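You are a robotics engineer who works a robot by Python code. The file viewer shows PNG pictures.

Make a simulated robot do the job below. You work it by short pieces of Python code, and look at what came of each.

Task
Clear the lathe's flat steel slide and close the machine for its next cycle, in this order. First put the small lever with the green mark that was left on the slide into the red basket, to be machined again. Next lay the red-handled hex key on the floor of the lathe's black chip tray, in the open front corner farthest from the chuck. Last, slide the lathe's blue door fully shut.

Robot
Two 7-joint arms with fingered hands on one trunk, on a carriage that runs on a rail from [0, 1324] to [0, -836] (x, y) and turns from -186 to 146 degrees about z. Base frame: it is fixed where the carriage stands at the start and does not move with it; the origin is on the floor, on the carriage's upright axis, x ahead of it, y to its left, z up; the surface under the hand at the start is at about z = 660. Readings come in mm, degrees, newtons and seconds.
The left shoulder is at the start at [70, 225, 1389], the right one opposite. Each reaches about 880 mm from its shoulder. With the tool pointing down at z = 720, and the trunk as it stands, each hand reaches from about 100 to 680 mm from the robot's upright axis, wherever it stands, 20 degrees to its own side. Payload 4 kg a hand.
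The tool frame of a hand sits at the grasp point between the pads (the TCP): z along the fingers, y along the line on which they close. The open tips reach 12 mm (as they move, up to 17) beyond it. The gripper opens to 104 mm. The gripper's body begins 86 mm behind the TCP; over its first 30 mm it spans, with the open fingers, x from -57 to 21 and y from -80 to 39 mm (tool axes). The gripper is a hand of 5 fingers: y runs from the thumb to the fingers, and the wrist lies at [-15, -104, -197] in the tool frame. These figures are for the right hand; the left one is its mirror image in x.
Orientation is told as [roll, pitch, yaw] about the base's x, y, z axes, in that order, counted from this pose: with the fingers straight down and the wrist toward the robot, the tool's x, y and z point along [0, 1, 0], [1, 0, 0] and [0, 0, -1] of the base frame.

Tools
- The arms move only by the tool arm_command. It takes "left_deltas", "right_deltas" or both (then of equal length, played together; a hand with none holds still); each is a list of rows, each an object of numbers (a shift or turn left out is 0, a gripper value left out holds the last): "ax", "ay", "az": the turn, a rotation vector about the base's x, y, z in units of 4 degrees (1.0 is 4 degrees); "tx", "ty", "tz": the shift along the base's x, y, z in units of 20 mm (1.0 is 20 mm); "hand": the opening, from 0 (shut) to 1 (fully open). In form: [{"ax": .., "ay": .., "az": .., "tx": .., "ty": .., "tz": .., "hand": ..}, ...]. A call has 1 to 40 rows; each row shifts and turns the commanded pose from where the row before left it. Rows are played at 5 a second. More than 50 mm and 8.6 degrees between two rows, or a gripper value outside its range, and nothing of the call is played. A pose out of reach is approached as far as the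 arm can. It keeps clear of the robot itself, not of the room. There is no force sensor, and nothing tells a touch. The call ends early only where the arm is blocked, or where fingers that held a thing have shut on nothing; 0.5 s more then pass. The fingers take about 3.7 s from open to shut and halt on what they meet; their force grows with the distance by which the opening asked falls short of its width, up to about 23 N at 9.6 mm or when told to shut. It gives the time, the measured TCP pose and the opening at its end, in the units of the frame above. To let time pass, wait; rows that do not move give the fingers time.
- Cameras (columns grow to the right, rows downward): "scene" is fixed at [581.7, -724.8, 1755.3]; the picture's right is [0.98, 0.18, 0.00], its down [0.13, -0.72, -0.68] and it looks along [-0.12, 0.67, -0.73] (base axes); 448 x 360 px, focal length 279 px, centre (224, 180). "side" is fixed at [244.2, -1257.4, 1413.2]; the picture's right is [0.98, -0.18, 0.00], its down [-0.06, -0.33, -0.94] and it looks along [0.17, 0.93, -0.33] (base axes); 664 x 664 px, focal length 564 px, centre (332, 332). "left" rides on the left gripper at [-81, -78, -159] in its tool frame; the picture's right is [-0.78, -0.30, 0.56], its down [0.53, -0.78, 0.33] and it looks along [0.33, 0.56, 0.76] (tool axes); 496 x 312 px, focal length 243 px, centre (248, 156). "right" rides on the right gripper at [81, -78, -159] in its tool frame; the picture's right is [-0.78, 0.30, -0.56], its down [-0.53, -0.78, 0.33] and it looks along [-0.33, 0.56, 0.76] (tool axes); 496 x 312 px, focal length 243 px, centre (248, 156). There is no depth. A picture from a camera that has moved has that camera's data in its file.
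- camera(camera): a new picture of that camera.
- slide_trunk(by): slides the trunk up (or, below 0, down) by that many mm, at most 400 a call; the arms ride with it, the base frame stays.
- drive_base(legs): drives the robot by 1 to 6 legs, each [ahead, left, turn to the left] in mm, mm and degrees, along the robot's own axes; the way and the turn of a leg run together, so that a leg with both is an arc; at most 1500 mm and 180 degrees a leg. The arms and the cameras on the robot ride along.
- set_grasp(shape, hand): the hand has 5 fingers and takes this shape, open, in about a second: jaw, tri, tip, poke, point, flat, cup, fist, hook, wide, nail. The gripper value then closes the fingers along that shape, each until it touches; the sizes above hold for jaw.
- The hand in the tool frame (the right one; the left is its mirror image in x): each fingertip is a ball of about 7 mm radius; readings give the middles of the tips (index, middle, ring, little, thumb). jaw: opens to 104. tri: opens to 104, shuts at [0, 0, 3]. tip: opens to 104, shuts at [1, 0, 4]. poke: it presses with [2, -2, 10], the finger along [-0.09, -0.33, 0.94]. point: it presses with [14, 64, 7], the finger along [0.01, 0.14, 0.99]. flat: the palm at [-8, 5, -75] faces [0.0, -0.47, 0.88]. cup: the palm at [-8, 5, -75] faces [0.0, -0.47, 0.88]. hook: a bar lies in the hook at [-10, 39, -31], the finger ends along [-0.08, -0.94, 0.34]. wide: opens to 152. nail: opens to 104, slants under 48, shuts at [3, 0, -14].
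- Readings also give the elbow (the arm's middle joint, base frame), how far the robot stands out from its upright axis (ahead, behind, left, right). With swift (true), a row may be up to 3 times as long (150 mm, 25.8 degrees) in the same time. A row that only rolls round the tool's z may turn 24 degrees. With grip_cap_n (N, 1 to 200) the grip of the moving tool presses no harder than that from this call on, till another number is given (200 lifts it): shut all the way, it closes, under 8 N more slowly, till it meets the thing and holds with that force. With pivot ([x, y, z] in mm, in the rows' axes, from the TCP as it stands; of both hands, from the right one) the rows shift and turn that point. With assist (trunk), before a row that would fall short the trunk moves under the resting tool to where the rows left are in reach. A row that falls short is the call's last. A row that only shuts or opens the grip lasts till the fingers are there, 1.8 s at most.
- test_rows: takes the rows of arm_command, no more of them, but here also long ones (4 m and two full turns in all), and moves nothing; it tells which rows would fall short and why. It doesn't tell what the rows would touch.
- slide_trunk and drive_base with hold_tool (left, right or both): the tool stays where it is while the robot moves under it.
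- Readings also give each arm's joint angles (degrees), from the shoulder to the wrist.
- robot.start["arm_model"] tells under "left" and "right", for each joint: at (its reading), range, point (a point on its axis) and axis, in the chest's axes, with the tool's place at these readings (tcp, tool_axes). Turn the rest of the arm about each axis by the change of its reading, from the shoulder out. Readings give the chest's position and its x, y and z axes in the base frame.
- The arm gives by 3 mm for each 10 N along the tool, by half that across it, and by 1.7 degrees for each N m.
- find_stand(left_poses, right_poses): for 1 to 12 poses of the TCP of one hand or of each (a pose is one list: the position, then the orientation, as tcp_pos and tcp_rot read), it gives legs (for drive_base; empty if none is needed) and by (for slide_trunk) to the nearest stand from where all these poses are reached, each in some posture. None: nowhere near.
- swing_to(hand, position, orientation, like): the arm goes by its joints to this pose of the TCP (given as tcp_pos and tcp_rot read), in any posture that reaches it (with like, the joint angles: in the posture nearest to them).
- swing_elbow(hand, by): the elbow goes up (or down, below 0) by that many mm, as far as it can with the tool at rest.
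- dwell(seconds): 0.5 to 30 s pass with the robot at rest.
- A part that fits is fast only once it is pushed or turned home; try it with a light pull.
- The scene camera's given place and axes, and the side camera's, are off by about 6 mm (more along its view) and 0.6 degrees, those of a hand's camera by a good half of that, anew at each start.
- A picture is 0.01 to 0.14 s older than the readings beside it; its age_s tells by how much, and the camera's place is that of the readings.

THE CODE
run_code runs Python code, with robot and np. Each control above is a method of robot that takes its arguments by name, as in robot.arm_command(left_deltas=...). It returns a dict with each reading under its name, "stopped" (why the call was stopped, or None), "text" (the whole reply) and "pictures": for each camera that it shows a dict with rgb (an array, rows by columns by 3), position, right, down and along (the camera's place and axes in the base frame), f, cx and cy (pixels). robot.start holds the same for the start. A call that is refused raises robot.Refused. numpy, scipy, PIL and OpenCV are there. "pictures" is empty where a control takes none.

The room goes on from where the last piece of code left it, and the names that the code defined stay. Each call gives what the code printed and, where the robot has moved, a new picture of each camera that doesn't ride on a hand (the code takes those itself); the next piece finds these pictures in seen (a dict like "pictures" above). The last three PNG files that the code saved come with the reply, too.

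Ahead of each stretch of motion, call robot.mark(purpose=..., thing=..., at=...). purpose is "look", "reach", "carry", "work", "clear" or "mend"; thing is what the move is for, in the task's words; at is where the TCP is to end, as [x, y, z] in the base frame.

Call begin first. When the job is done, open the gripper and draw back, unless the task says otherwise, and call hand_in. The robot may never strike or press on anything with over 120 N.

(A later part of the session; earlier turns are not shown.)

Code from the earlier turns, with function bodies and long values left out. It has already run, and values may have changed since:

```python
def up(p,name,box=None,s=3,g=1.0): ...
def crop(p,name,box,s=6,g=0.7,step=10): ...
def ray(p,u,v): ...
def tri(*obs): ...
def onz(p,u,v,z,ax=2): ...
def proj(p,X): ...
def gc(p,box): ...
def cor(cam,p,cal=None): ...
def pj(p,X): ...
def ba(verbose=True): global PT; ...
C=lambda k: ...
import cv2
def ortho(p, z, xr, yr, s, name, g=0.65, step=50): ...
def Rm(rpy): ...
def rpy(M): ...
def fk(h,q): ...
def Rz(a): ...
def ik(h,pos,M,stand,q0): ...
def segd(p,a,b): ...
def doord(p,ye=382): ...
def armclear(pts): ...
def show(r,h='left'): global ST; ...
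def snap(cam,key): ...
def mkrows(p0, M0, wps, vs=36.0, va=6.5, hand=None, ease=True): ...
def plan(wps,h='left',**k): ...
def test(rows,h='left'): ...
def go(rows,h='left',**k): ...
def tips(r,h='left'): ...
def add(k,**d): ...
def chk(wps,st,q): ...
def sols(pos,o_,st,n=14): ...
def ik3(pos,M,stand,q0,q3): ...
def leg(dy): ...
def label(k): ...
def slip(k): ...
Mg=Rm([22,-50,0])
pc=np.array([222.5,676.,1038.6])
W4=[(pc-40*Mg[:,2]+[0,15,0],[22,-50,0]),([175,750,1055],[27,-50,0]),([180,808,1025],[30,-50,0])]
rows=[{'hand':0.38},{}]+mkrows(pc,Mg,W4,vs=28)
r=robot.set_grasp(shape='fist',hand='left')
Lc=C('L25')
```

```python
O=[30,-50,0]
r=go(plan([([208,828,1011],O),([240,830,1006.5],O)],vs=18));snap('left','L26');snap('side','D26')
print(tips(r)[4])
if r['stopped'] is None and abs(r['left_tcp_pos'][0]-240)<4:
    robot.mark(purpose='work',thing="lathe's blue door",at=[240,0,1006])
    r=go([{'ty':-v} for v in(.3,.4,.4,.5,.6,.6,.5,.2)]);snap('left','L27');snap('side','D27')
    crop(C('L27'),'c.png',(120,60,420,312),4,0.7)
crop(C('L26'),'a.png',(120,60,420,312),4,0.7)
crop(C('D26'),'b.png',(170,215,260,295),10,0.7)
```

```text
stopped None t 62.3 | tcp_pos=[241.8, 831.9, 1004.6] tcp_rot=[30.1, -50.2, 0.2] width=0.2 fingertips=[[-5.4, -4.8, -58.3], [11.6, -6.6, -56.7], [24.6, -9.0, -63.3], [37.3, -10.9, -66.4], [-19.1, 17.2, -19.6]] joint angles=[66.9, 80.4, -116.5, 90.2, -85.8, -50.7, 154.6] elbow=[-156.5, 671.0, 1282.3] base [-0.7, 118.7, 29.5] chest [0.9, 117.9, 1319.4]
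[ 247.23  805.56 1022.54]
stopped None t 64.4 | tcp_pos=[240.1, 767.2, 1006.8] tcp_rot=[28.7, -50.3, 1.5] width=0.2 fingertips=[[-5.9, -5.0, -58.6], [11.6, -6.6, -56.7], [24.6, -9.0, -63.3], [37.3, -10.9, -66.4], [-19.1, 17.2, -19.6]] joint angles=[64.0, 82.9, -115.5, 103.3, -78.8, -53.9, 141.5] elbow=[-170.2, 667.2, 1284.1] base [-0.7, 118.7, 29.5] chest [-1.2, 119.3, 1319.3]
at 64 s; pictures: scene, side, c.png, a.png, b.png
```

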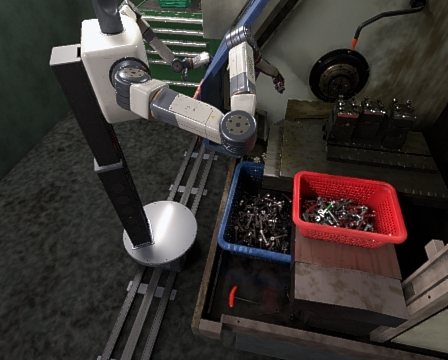

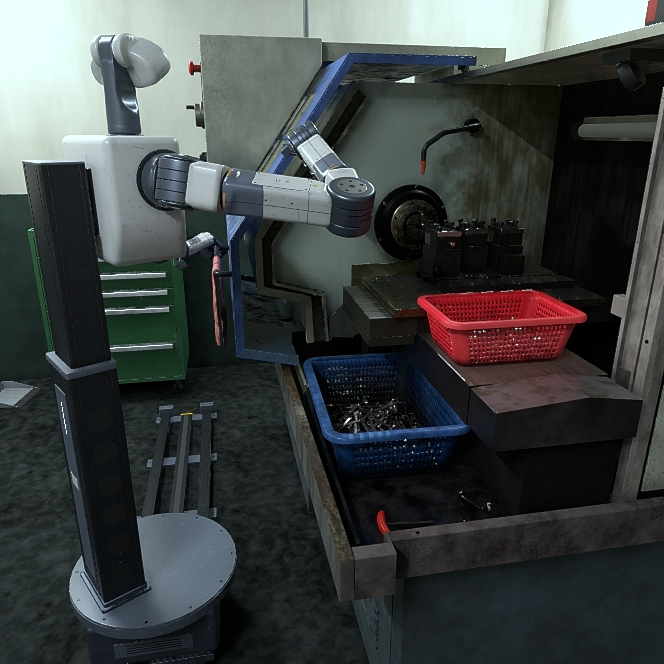

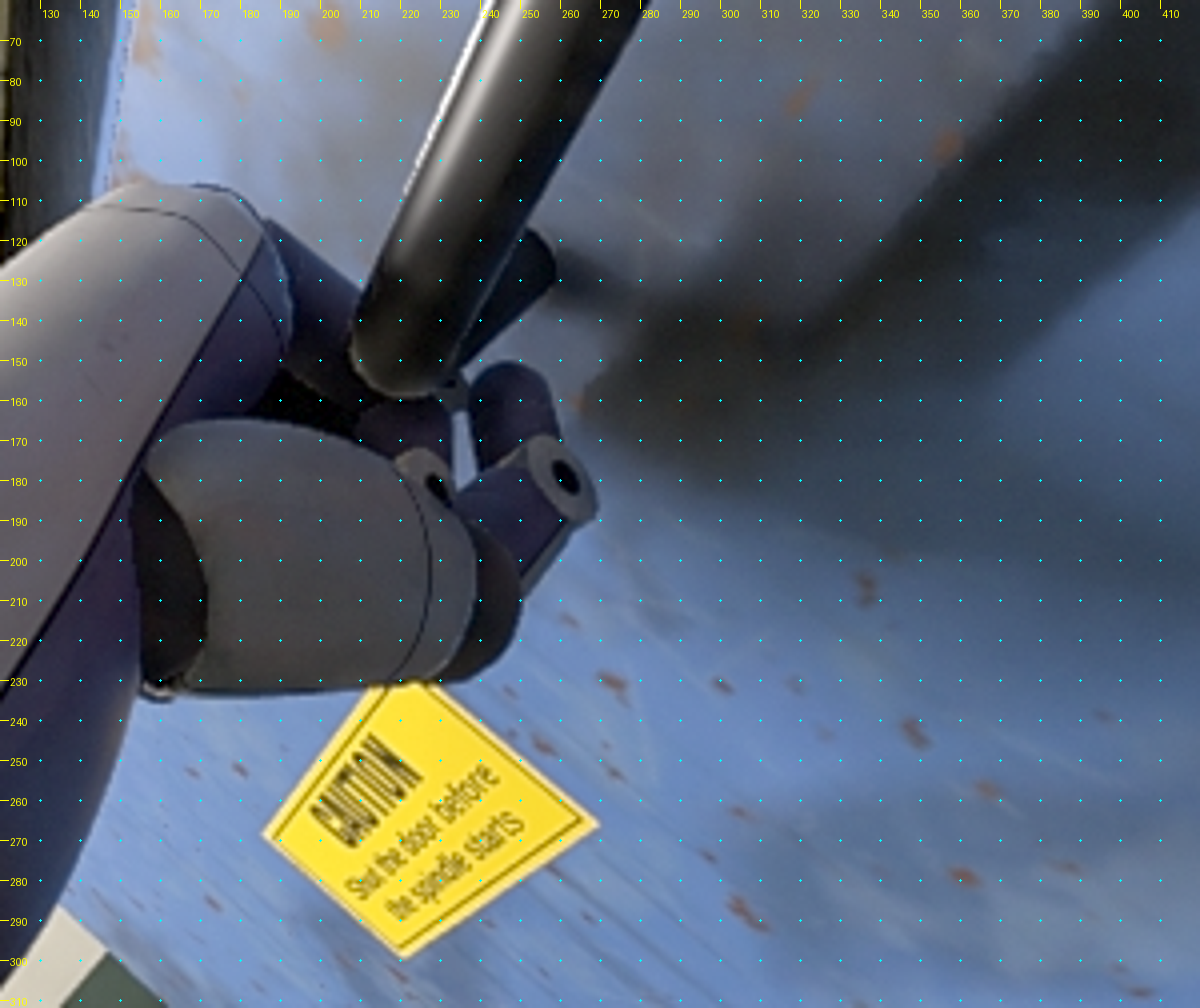

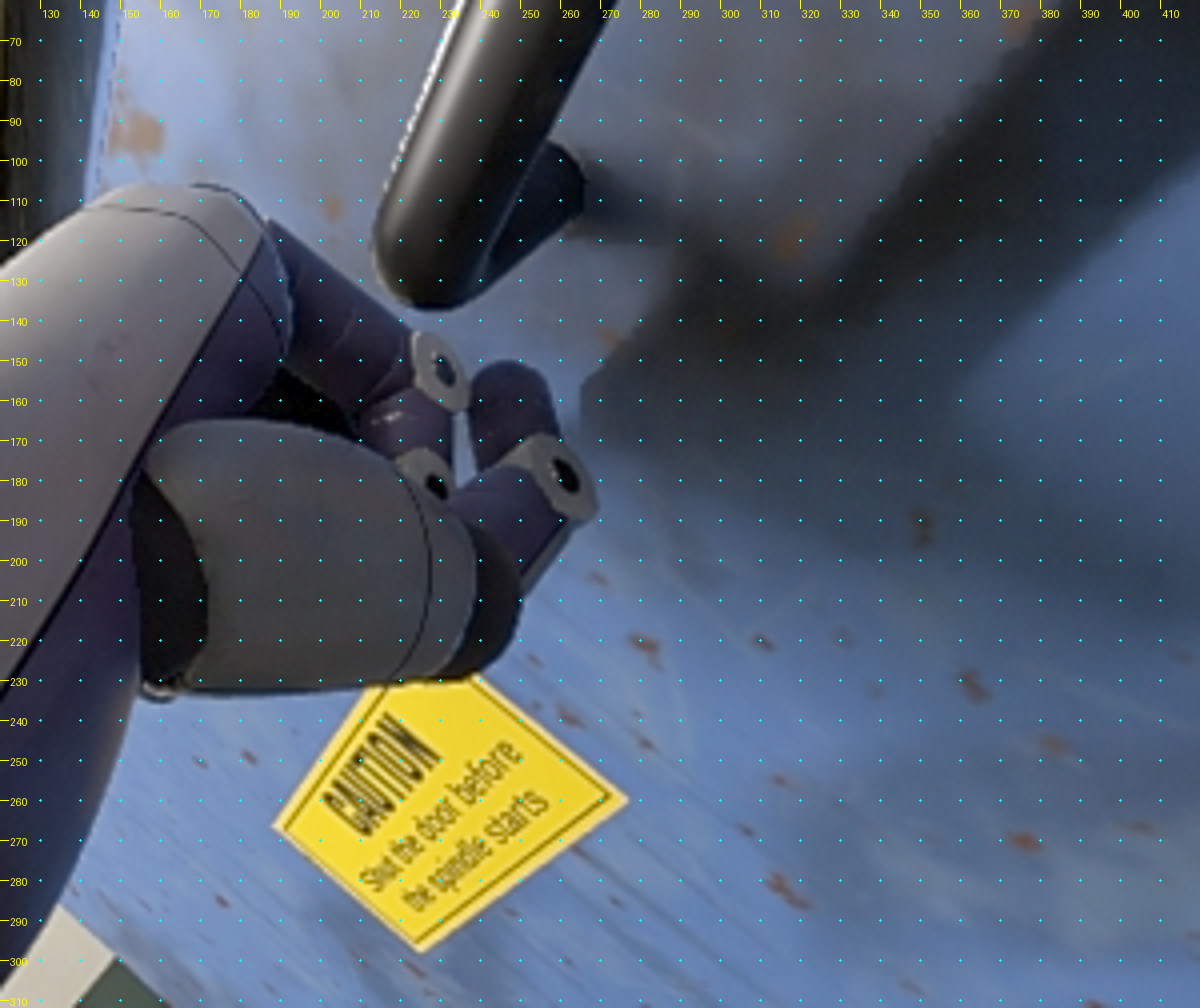

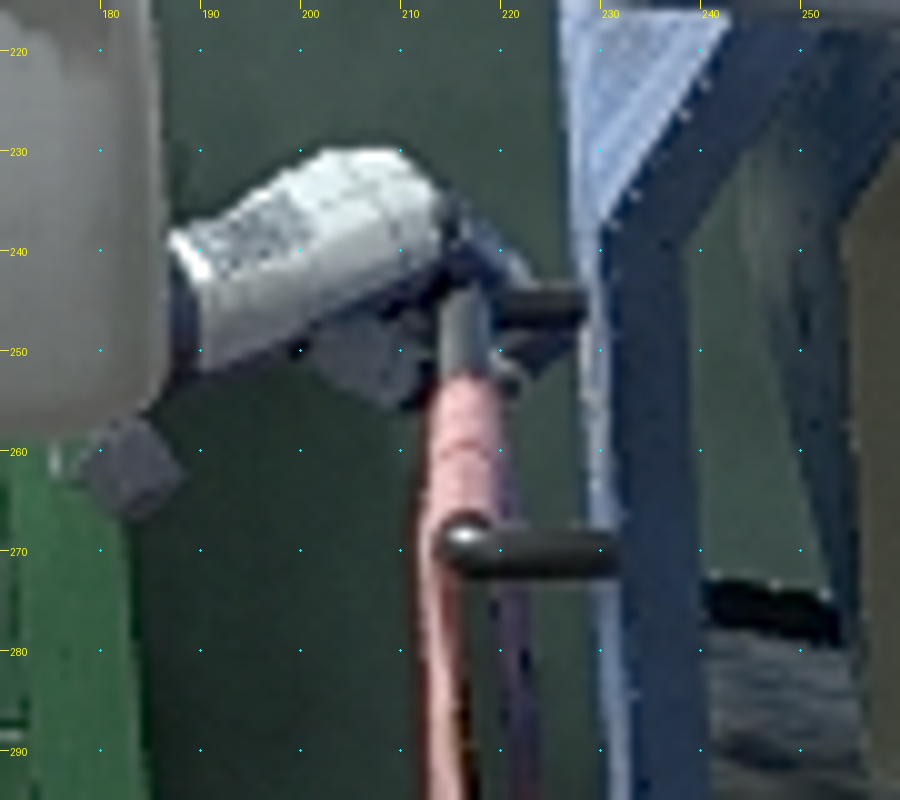

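```python
def lab(k):
    p=C(k);im=p['rgb'].astype(float);m=((im[...,0]-im[...,2]>50)&(im[...,1]-im[...,2]>40)&(im[...,1]>0.75*im[...,0]));m[:200]=0;m[:,:170]=0;m[:,330:]=0
    n,l,s,c=cv2.connectedComponentsWithStats(m.astype(np.uint8));i=1+np.argmax(s[1:,4]);ys,xs=np.nonzero(l==i);j=xs==xs.max()
    return (xs.max()+1,ys[j].mean()+.5),onz(p,xs.max()+1,ys[j].mean()+.5,263,0)
for k in('L20','L25','L26','L27'): print(k,lab(k))
Dc=C('D');Sc=C('S')
print('door inner top',onz(Dc,295.7,348.8,388,1),onz(Sc,243.5,145,388,1),onz(C('L0'),301,285.3,388,1),onz(C('L18'),259.5,175.5,388,1),'bottom',onz(C('L18'),271.5,184.5,388,1))
for nm,p,uv in[('D',Dc,(312,400)),('S',Sc,(222.5,220)),('L18',C('L18'),(400,243)),('L18top',C('L18'),(400,220.5)),('R0',C('R0'),(60,258.5))]:
    print(nm,[onz(p,*uv,z)[[0,1,2]] for z in(775,785,795,805)])
crop(C('L18'),'a.png',(220,140,420,280),6,0.6)
```

```text
L20 ((np.int64(267), np.float64(281.0)), array([263. , 913.1, 947.1]))
L25 ((np.int64(298), np.float64(239.0)), array([263. , 904.2, 944.9]))
L26 ((np.int64(276), np.float64(260.5)), array([263. , 902. , 946.8]))
L27 ((np.int64(269), np.float64(266.0)), array([263. , 856.5, 945.2]))
door inner top [447.1 388.  779.2] [455.4 388.  789. ] [445.6 388.  801.6] [444.6 388.  784.6] bottom [448.8 388.  749. ]
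D [array([441.7,  28.8, 775. ]), array([438.6,   8.6, 785. ]), array([435.5, -11.5, 795. ]), array([432.4, -31.7, 805. ])]
S [array([437.5, -82.3, 775. ]), array([439. , -88.8, 785. ]), array([440.5, -95.4, 795. ]), array([ 442. , -101.9,  805. ])]
L18 [array([453.6, 113.3, 775. ]), array([450.8, 108. , 785. ]), array([447.9, 102.7, 795. ]), array([445.1,  97.5, 805. ])]
L18top [array([475.6, 125.5, 775. ]), array([472. , 119.8, 785. ]), array([468.3, 114. , 795. ]), array([464.6, 108.3, 805. ])]
R0 [array([440.3, -74.2, 775. ]), array([440.3, -74.5, 785. ]), array([440.3, -74.7, 795. ]), array([440.3, -75. , 805. ])]
at 64 s; pictures: a.png
```

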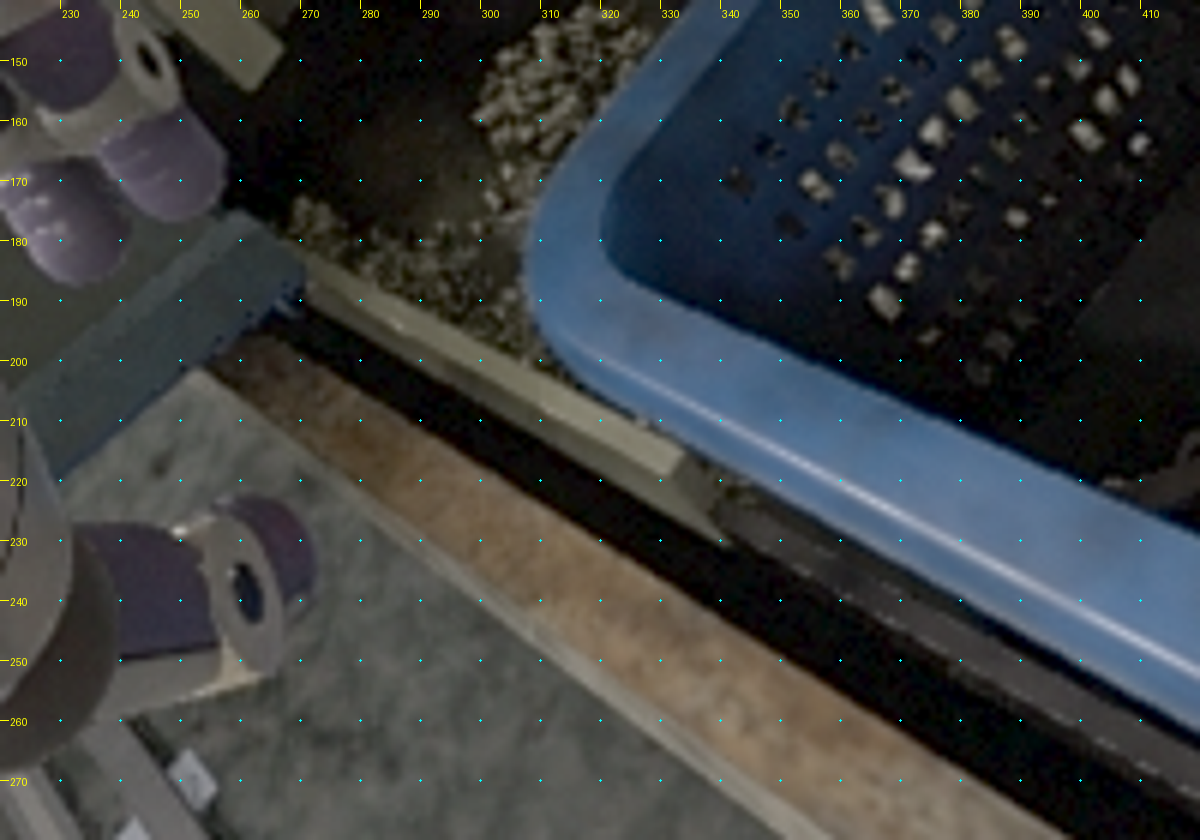

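```python
robot.mark(purpose='work',thing="lathe's blue door",at=[240,0,1006])
r=robot.drive_base(legs=[leg(-600)]);show(r);print(r['text'][:300])
snap('left','L28');snap('side','D28');snap('scene','S28');snap('right','R28')
print(lab('L28'))
up(C('L28'),'a.png',None,2,0.7);up(C('R28'),'b.png',None,2,0.7);up(C('S28'),'c.png',None,2.5,0.7)
```

```text
stopped None t 68.2 | tcp_pos=[247.9, 160.9, 1008.3] tcp_rot=[29.2, -50.6, -0.9] width=0.2 fingertips=[[-6.1, -5.5, -56.8], [11.6, -6.6, -56.7], [24.6, -9.0, -63.3], [37.3, -10.9, -66.4], [-18.9, 17.9, -19.6]] joint angles=[63.7, 83.4, -116.0, 103.4, -80.4, -54.4, 142.5] elbow=[-159.0, 69.3, 1285.2] base [1.0, -481.0, 27.9] chest [-3.6, -480.7, 1320.5]
clock: 68.2
left_tcp_pos: [247.9, 160.9, 1008.3]
left_tcp_rot: [29.2, -50.6, -0.9]
left_width: 0.2
left_shape: fist
left_fingertips: [[-6.1, -5.5, -56.8], [11.6, -6.6, -56.7], [24.6, -9.0, -63.3], [37.3, -10.9, -66.4], [-18.9, 17.9, -19.6]]
left_joint angles: [63.7, 83.4, -116.0, 103.4, -80.4, -54.4
((np.int64(265), np.float64(275.0)), array([263. , 246.7, 944.5]))
at 68 s; pictures: scene, side, a.png, b.png, c.png
```

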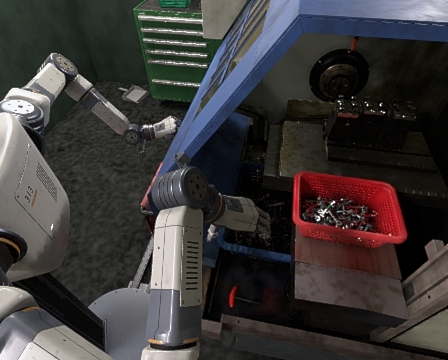

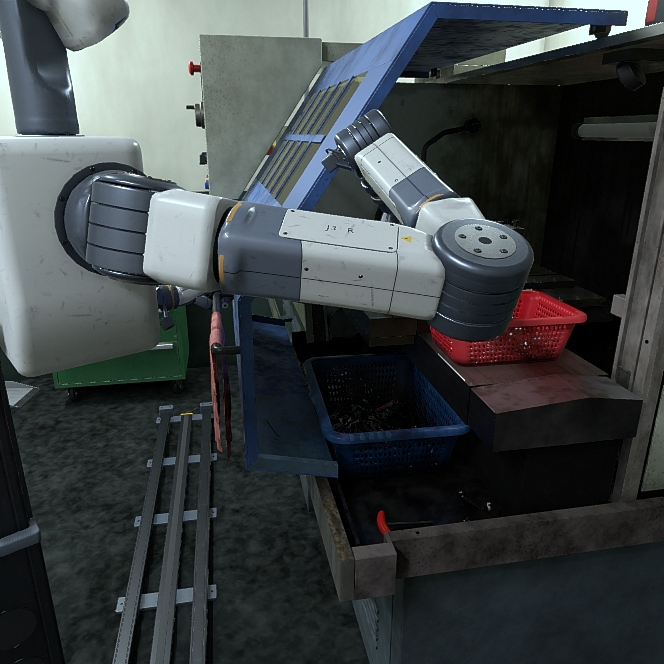

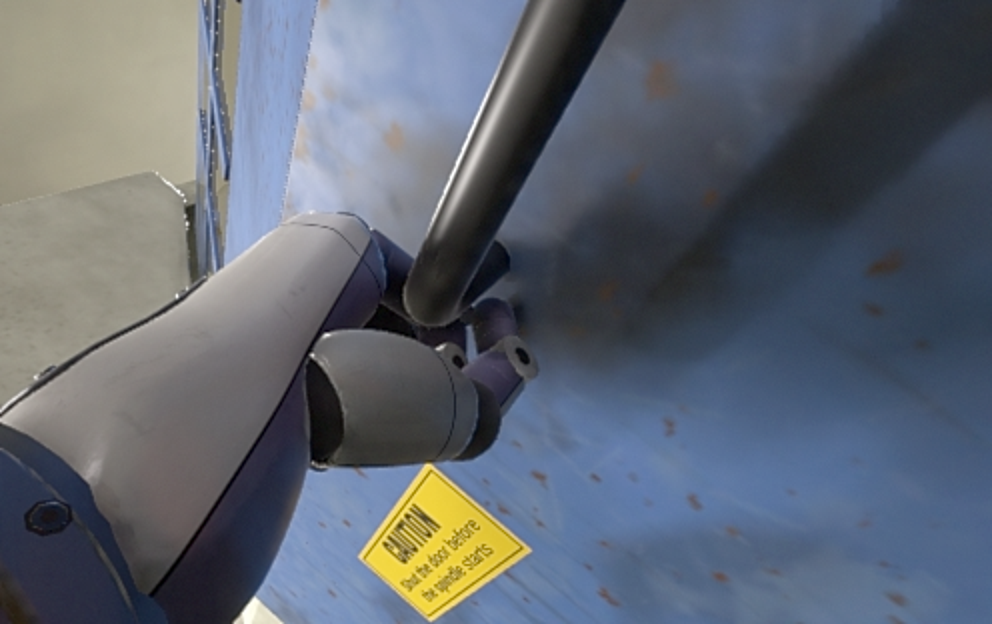

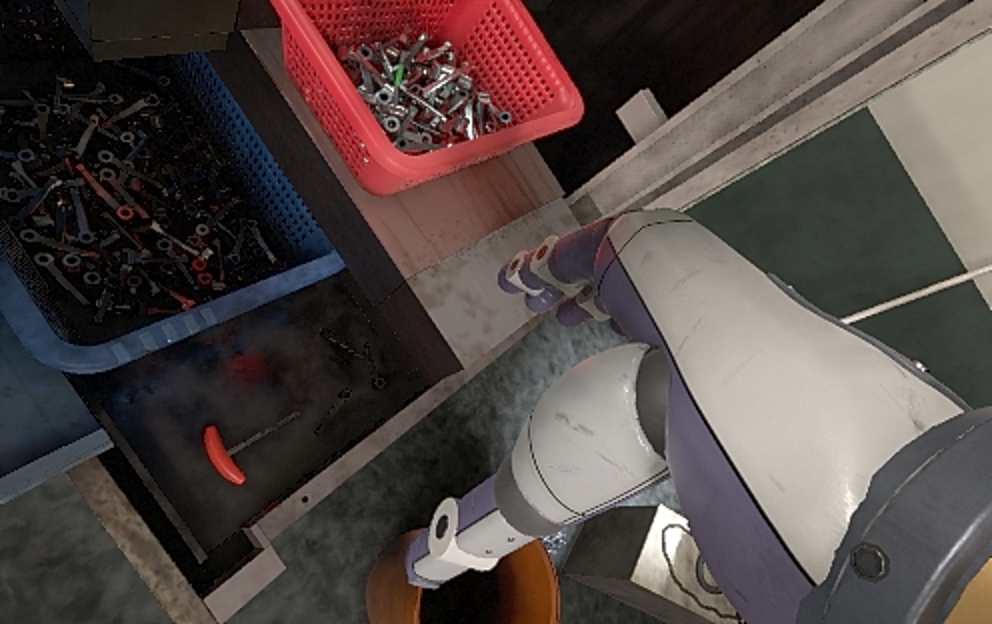

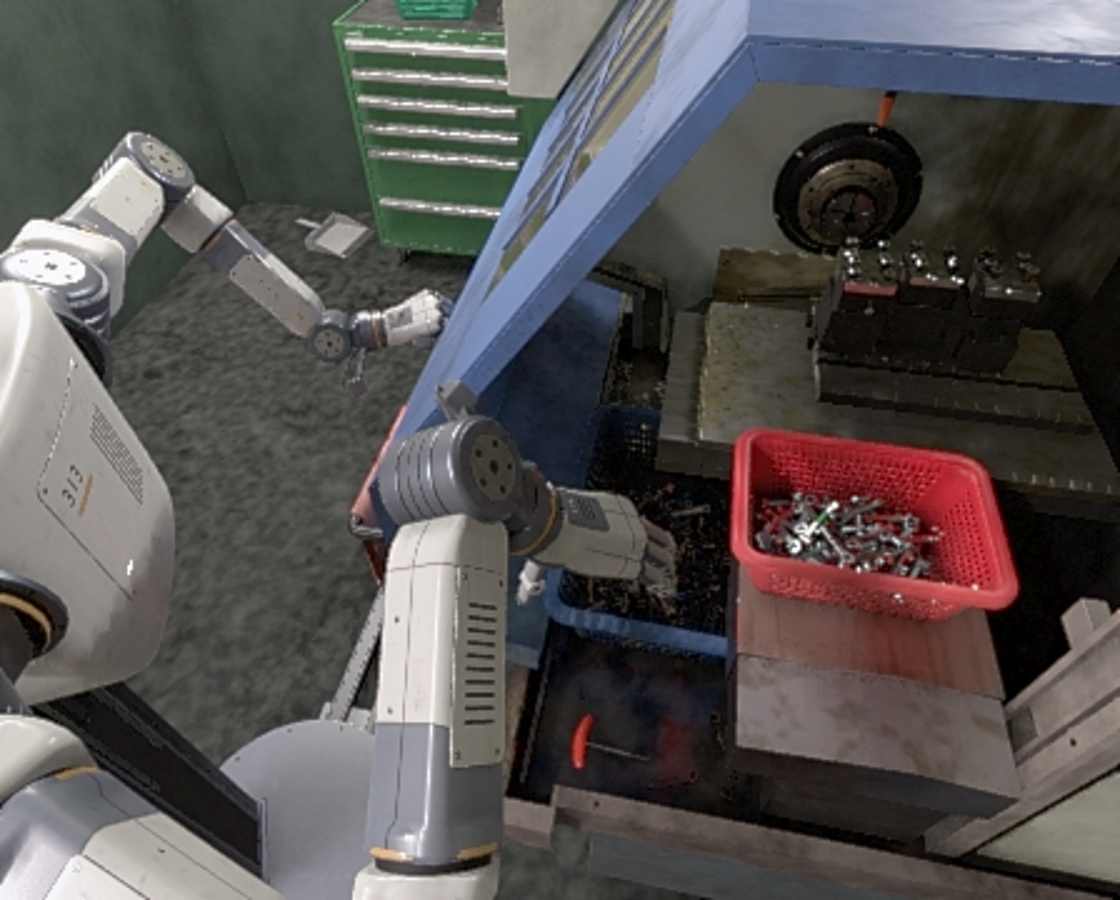

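```python
Rc,Dc,Sc=C('R28'),C('D28'),C('S28')
print('door inner corner',tri((Rc,52,215),(Dc,337,462),(Sc,215.5,261)),'top',tri((Sc,299,14),(Dc,432,3)))
print('frame',tri((C('S15'),224.3,108.7),(C('D'),256.7,292.3)))
crop(Rc,'a.png',(0,180,160,312),7,0.55)
crop(Dc,'b.png',(400,0,664,120),4.5,0.6)
show(ST,'right')
pr=np.array(ST['right_tcp_pos'])
rr=plan([([520,-640,1210],[0,0,5])],h='right',vs=36);test(rr,'right')
test([{'ty':-1.0}]*11)
```

```text
door inner corner (array([ 448.2, -263.6,  772.5]), [1.7, 0.7, 1.7]) top (array([ 599.1, -272.1, 1615.6]), [0.5, 0.5])
frame (array([338.5, 465.2, 946.8]), [1.3, 1.3])
stopped None t 68.2 | tcp_pos=[536.4, -387.8, 1204.2] tcp_rot=[-0.1, -0.2, 28.0] width=103.6 fingertips=[[6.4, 58.7, 3.4], [-10.6, 59.3, 4.3], [-27.4, 59.4, 0.8], [-43.4, 57.4, -18.2], [-0.1, -59.0, 2.0]] joint angles=[77.1, 47.0, -59.2, 121.8, -121.9, 98.4, -116.8] elbow=[492.1, -740.0, 1275.1] base [1.0, -481.0, 27.9] chest [-3.6, -480.7, 1320.5]
10 rows: every row is in reach
right fingertips at the last pose, as now bent (base frame): [[579.0, -628.0, 1205.0], [582.0, -645.0, 1204.0], [583.0, -662.0, 1208.0], [583.0, -677.0, 1227.0], [463.0, -645.0, 1206.0]]
11 rows: every row is in reach
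left fingertips at the last pose, as now bent (base frame): [[211.0, -93.0, 1032.0], [204.0, -79.0, 1036.0], [193.0, -69.0, 1042.0], [185.0, -60.0, 1048.0], [256.0, -88.0, 1025.0]]
at 68 s; pictures: scene, side, a.png, b.png
```

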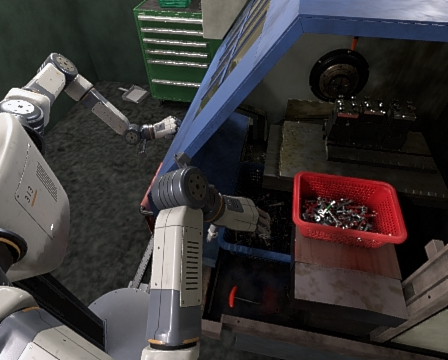

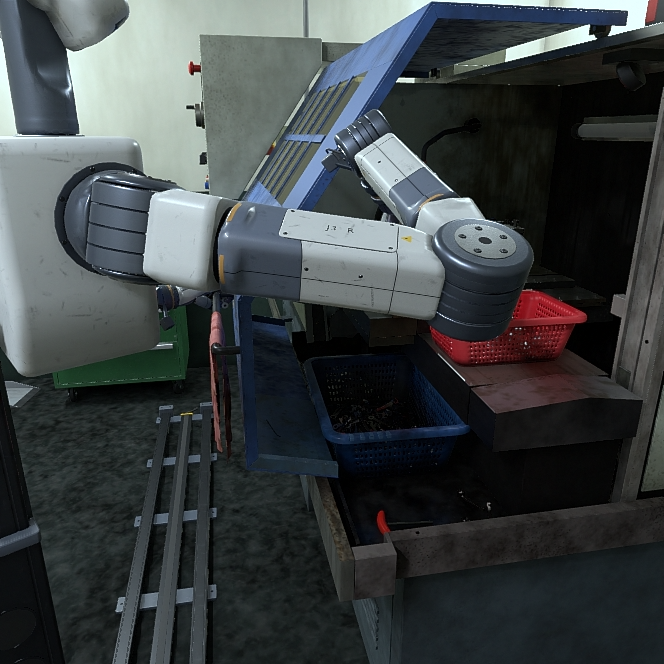

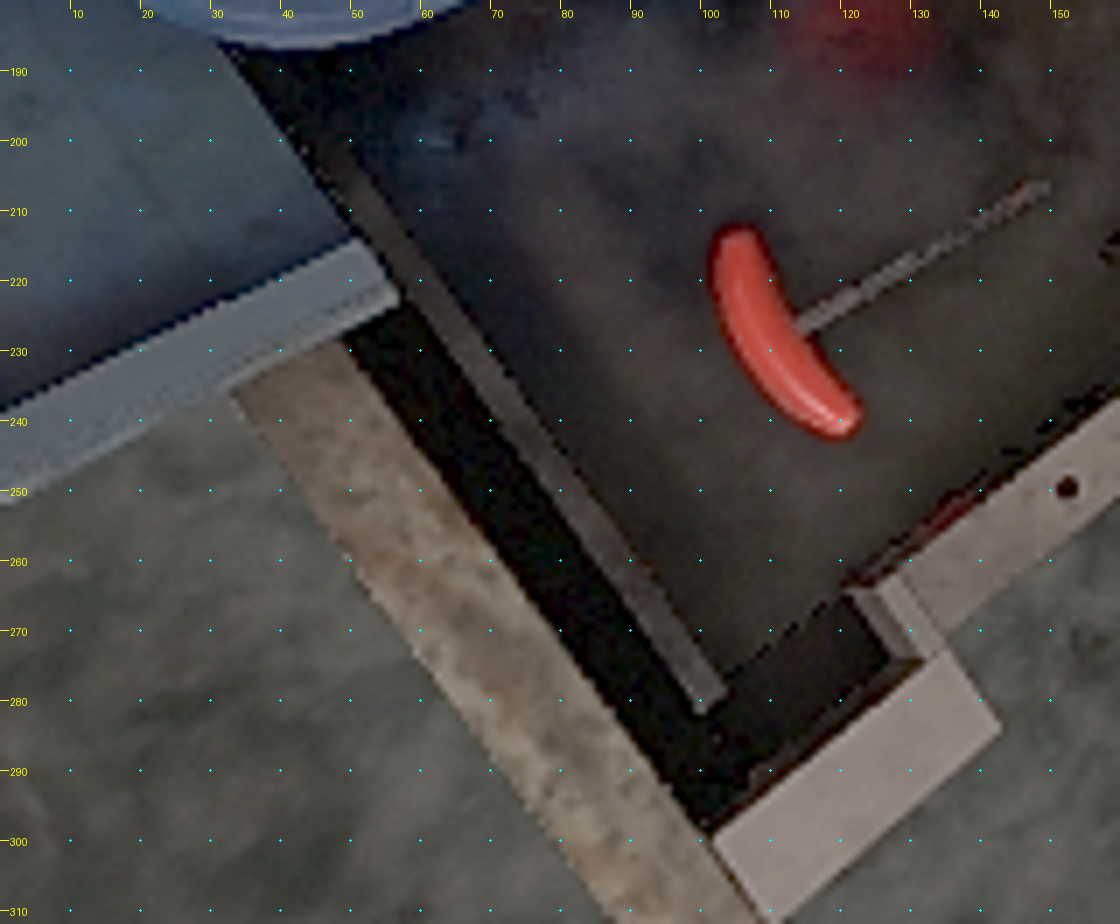

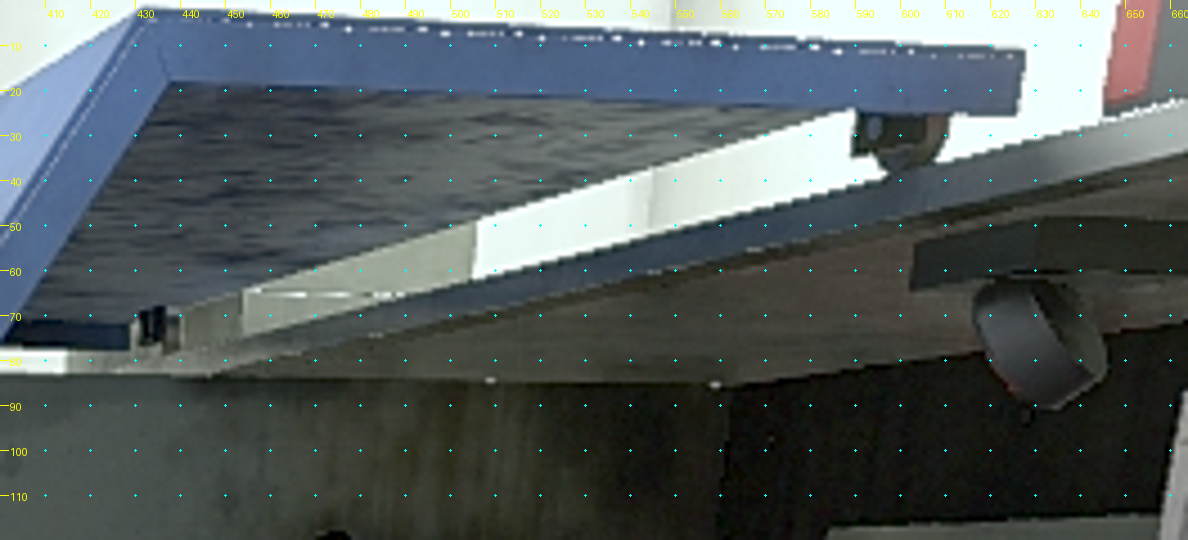

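```python
robot.mark(purpose='work',thing="lathe's blue door",at=[243,-25,1007])
rr=plan([([515,-665,1210],[0,0,0])],h='right',vs=36)
dl=np.array([0,5,10,14,15,15,15,15,13,11,8,5.])
ll=[{'ty':-d/20,'tx':-0.05 if 0<i<6 else 0.0} for i,d in enumerate(dl)]
rr=rr+[{}]*(len(ll)-len(rr));print(len(rr),len(ll),dl.sum())
t=robot.test_rows(left_deltas=ll,right_deltas=rr);print(t['text'])
if t['text'].startswith('every'):
    r=robot.arm_command(left_deltas=ll,right_deltas=rr);show(r,'right');show(r)
    snap('left','L29');snap('right','R29');snap('side','D29');snap('scene','S29');print(lab('L29'))
    up(C('L29'),'a.png',None,2,0.7);up(C('R29'),'b.png',None,2,0.7)
```

```text
12 12 126.0
every row is in reach
left fingertips at the last pose, as now bent (base frame): [[206.0, 1.0, 1032.0], [199.0, 15.0, 1036.0], [188.0, 25.0, 1042.0], [180.0, 34.0, 1048.0], [251.0, 6.0, 1025.0]]
right fingertips at the last pose, as now bent (base frame): [[575.0, -658.0, 1205.0], [576.0, -675.0, 1204.0], [576.0, -692.0, 1208.0], [574.0, -707.0, 1227.0], [458.0, -664.0, 1206.0]]
stopped None t 71.7 | tcp_pos=[515.1, -664.4, 1207.6] tcp_rot=[0.2, 0.5, 0.2] width=103.6 fingertips=[[6.4, 58.7, 3.4], [-10.6, 59.3, 4.3], [-27.4, 59.4, 0.8], [-43.4, 57.4, -18.2], [-0.1, -59.0, 2.0]] joint angles=[68.9, 103.5, -50.7, 140.5, -106.1, 83.4, -112.6] elbow=[276.2, -966.8, 1355.0] base [1.0, -481.2, 27.8] chest [0.2, -478.2, 1319.7]
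stopped None t 71.7 | tcp_pos=[245.7, 39.5, 1008.4] tcp_rot=[27.8, -50.6, 0.4] width=96.0 fingertips=[[-6.8, -5.1, -57.8], [11.6, -6.6, -56.7], [24.6, -9.0, -63.3], [37.3, -10.9, -66.4], [-19.9, 16.6, -20.1]] joint angles=[56.2, 81.0, -116.4, 122.0, -72.2, -66.8, 121.5] elbow=[-153.4, 68.3, 1272.5] base [1.0, -481.2, 27.8] chest [0.2, -478.2, 1319.7]
((np.int64(264), np.float64(273.5)), array([263. , 130.1, 945.7]))
at 72 s; pictures: scene, side, a.png, b.png
```

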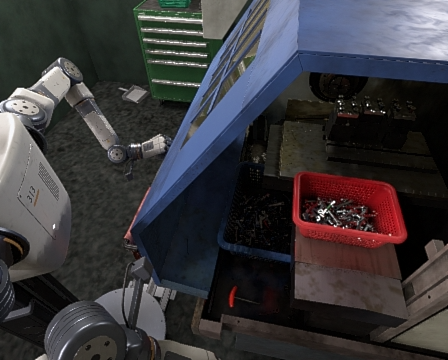

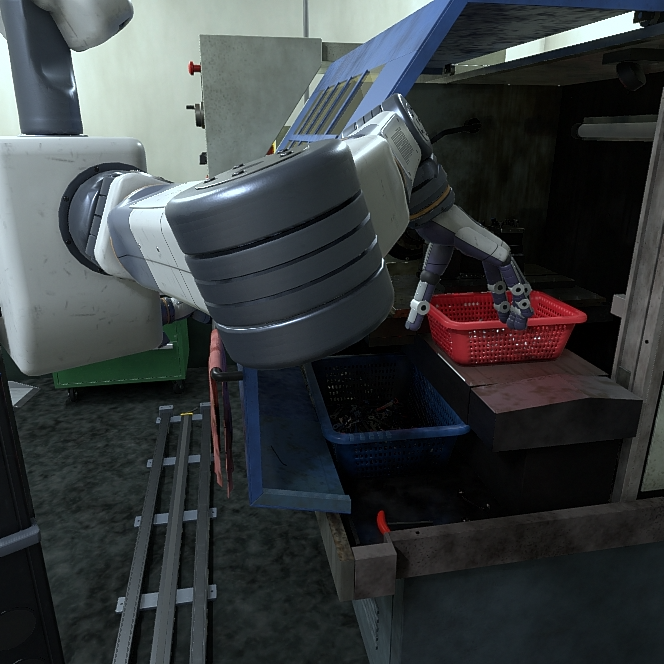

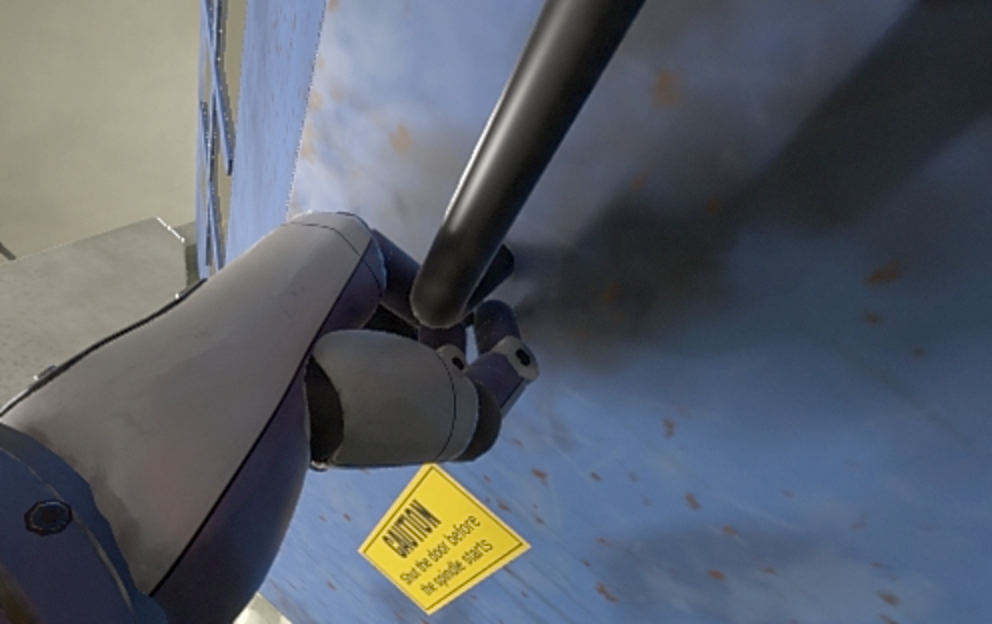

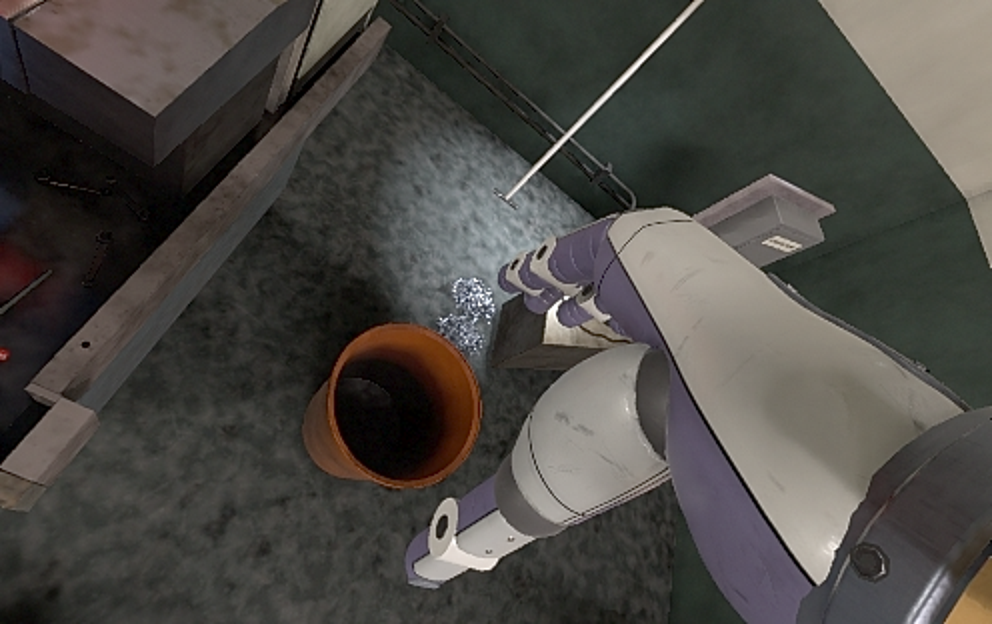

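```python
def edge(k):
    p=C(k);g=p['rgb'].astype(float).sum(2);ys=[]
    for u in range(320,440,6):
        col=g[:,u-1:u+2].mean(1);d=col[:-1]-col[1:];v=int(np.argmax(d[3:140]+d[4:141]))+3
        w=np.clip(d[v-1:v+3],0,None);vv=(w*(np.arange(v-1,v+3)+1)).sum()/w.sum()
        ys.append(onz(p,u+.5,vv,1615.6)[1])
    return float(np.median(ys))
e0=edge('S29');print(edge('S28'),e0)
if abs(e0+388)<10:
  for i in range(12):
    r=robot.arm_command(left_deltas=[{'ty':-0.25},{'ty':-0.2}]);ST=r
    snap('scene','S30');e=edge('S30')
    print(i,r['stopped'],r['left_tcp_pos'],r['left_tcp_rot'],r['left_fingertips'][0],'edge',round(e,1),'moved',round(e0-e,1))
    d=e0-e;e0=e
    if d<5.5 or r['stopped']: break
  snap('left','L30');up(C('L30'),'a.png',None,2,0.7);up(C('S30'),'b.png',None,2.5,0.7)
```

```text
-274.25 -393.4
0 None [244.6, 30.1, 1008.1] [28.0, -50.6, 0.3] [-6.8, -5.1, -57.8] edge -401.0 moved 7.6
1 None [246.3, 19.9, 1008.5] [27.9, -50.6, 0.3] [-5.2, -4.7, -57.0] edge -412.1 moved 11.1
2 None [246.6, 11.5, 1008.3] [27.9, -50.6, 0.4] [-6.3, -5.8, -58.0] edge -419.9 moved 7.8
3 None [245.8, 1.3, 1008.6] [27.8, -50.7, 0.5] [-4.6, -5.2, -58.1] edge -430.9 moved 11.0
4 None [246.1, -7.5, 1008.1] [27.7, -50.8, 0.3] [-6.0, -6.2, -57.6] edge -439.4 moved 8.5
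5 None [246.6, -17.4, 1009.1] [27.8, -50.7, 0.4] [-5.9, -4.5, -57.9] edge -449.3 moved 9.9
6 None [246.1, -24.0, 1008.3] [27.7, -50.8, 0.3] [-6.3, -7.3, -58.4] edge -455.6 moved 6.2
7 None [246.8, -34.4, 1008.6] [27.6, -50.7, 0.4] [-5.1, -5.6, -58.5] edge -466.0 moved 10.4
8 None [246.0, -43.2, 1008.8] [27.8, -50.9, 0.3] [-5.1, -5.6, -58.5] edge -475.8 moved 9.8
9 None [245.9, -51.8, 1007.4] [27.5, -50.7, 0.5] [-5.8, -4.8, -58.5] edge -483.8 moved 8.0
10 None [245.2, -53.1, 1007.7] [26.6, -51.0, 1.4] [-5.8, -4.8, -58.5] edge -483.8 moved 0.0
at 81 s; pictures: scene, side, a.png, b.png
```

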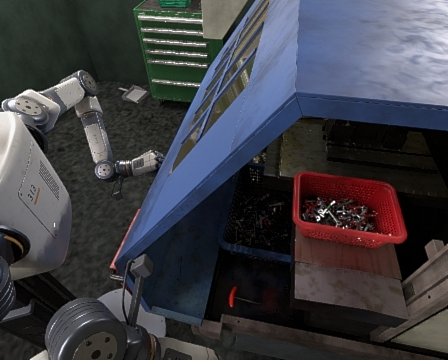

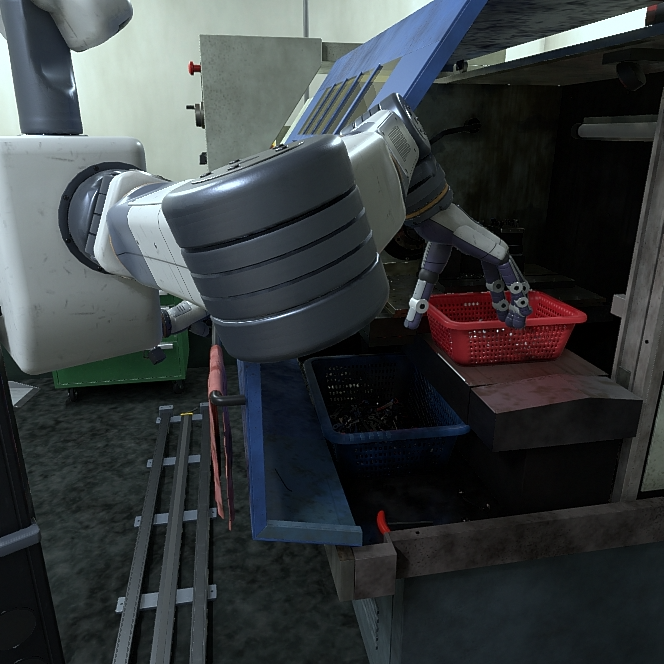

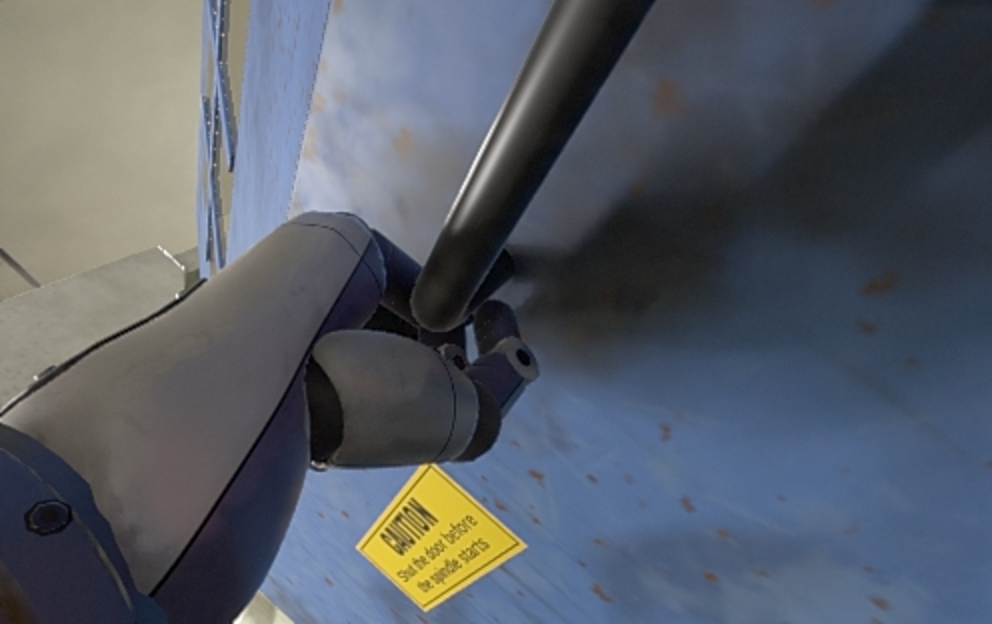

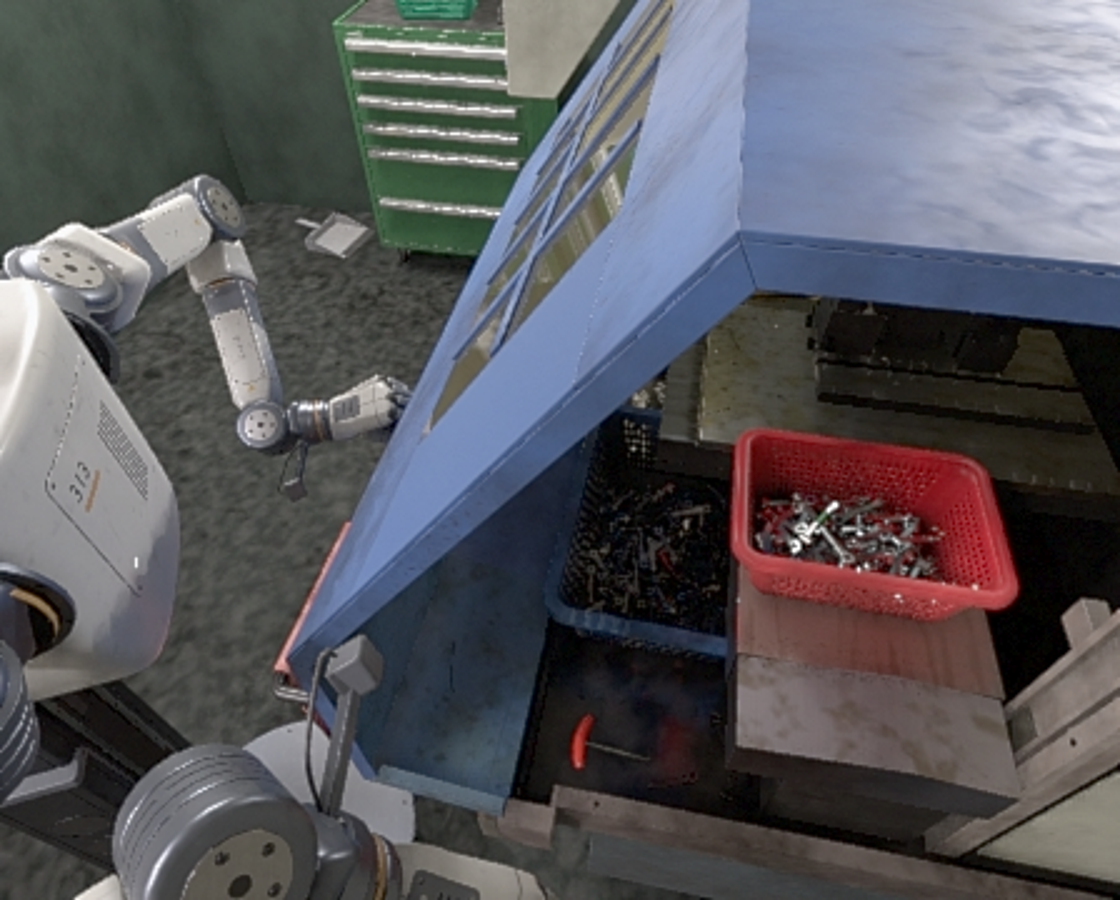

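```python
pc=np.array([243.,-68,1007]);Oc=[30,-50,-1.5]
rows=mkrows(pc,Rm(Oc),[([238,-35,1007],Oc),([195,0,1007],Oc),([125,30,1007],Oc)],vs=26)
t=test(rows)
if t['text'].startswith('every'):
    robot.mark(purpose='clear',thing="lathe's blue door",at=[125,30,1007])
    r=go(rows)
    r=robot.set_grasp(shape='jaw',hand='left');show(r);print(tips(r))
    snap('scene','S31');snap('side','D31');snap('left','L31');print('edge',edge('S31'),'right cam',snap('right','R31')['position'])
    up(C('L31'),'a.png',None,2,0.7);crop(C('S31'),'b.png',(180,150,420,360),5,0.65,20)
```

```text
9 rows: every row is in reach
left fingertips at the last pose, as now bent (base frame): [[87.0, -1.0, 1033.0], [81.0, 14.0, 1036.0], [70.0, 24.0, 1042.0], [62.0, 33.0, 1048.0], [132.0, 5.0, 1024.0]]
stopped None t 82.7 | tcp_pos=[126.1, 33.0, 1007.2] tcp_rot=[29.1, -50.6, -1.0] width=96.0 fingertips=[[-5.7, -6.3, -58.3], [11.6, -6.6, -56.7], [24.6, -9.0, -63.3], [37.3, -10.9, -66.4], [-19.9, 16.6, -20.1]] joint angles=[46.2, 94.0, -122.0, 123.9, -90.5, -74.6, 132.1] elbow=[-215.1, 45.8, 1316.1] base [1.0, -481.2, 27.8] chest [-0.2, -480.6, 1320.1]
stopped None t 83.6 | tcp_pos=[126.6, 32.9, 1007.2] tcp_rot=[29.2, -50.6, -1.1] width=96.0 fingertips=[[-5.8, 55.6, 3.5], [10.5, 54.6, 4.1], [28.3, 50.5, 1.4], [42.4, 47.3, -14.0], [-2.9, -55.1, 3.7]] joint angles=[46.2, 93.9, -122.0, 123.9, -90.5, -74.6, 132.1] elbow=[-215.1, 45.8, 1316.1] base [1.0, -481.2, 27.8] chest [-0.2, -480.7, 1320.1]
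[[ 166.37   28.78 1046.43]
 [ 160.27   43.42 1050.37]
 [ 149.41   57.85 1054.21]
 [ 131.77   62.99 1064.64]
 [  95.21   32.78  961.67]]
edge -483.8 right cam [ 437.2  -587.67 1366.46]
at 84 s; pictures: scene, side, a.png, b.png
```

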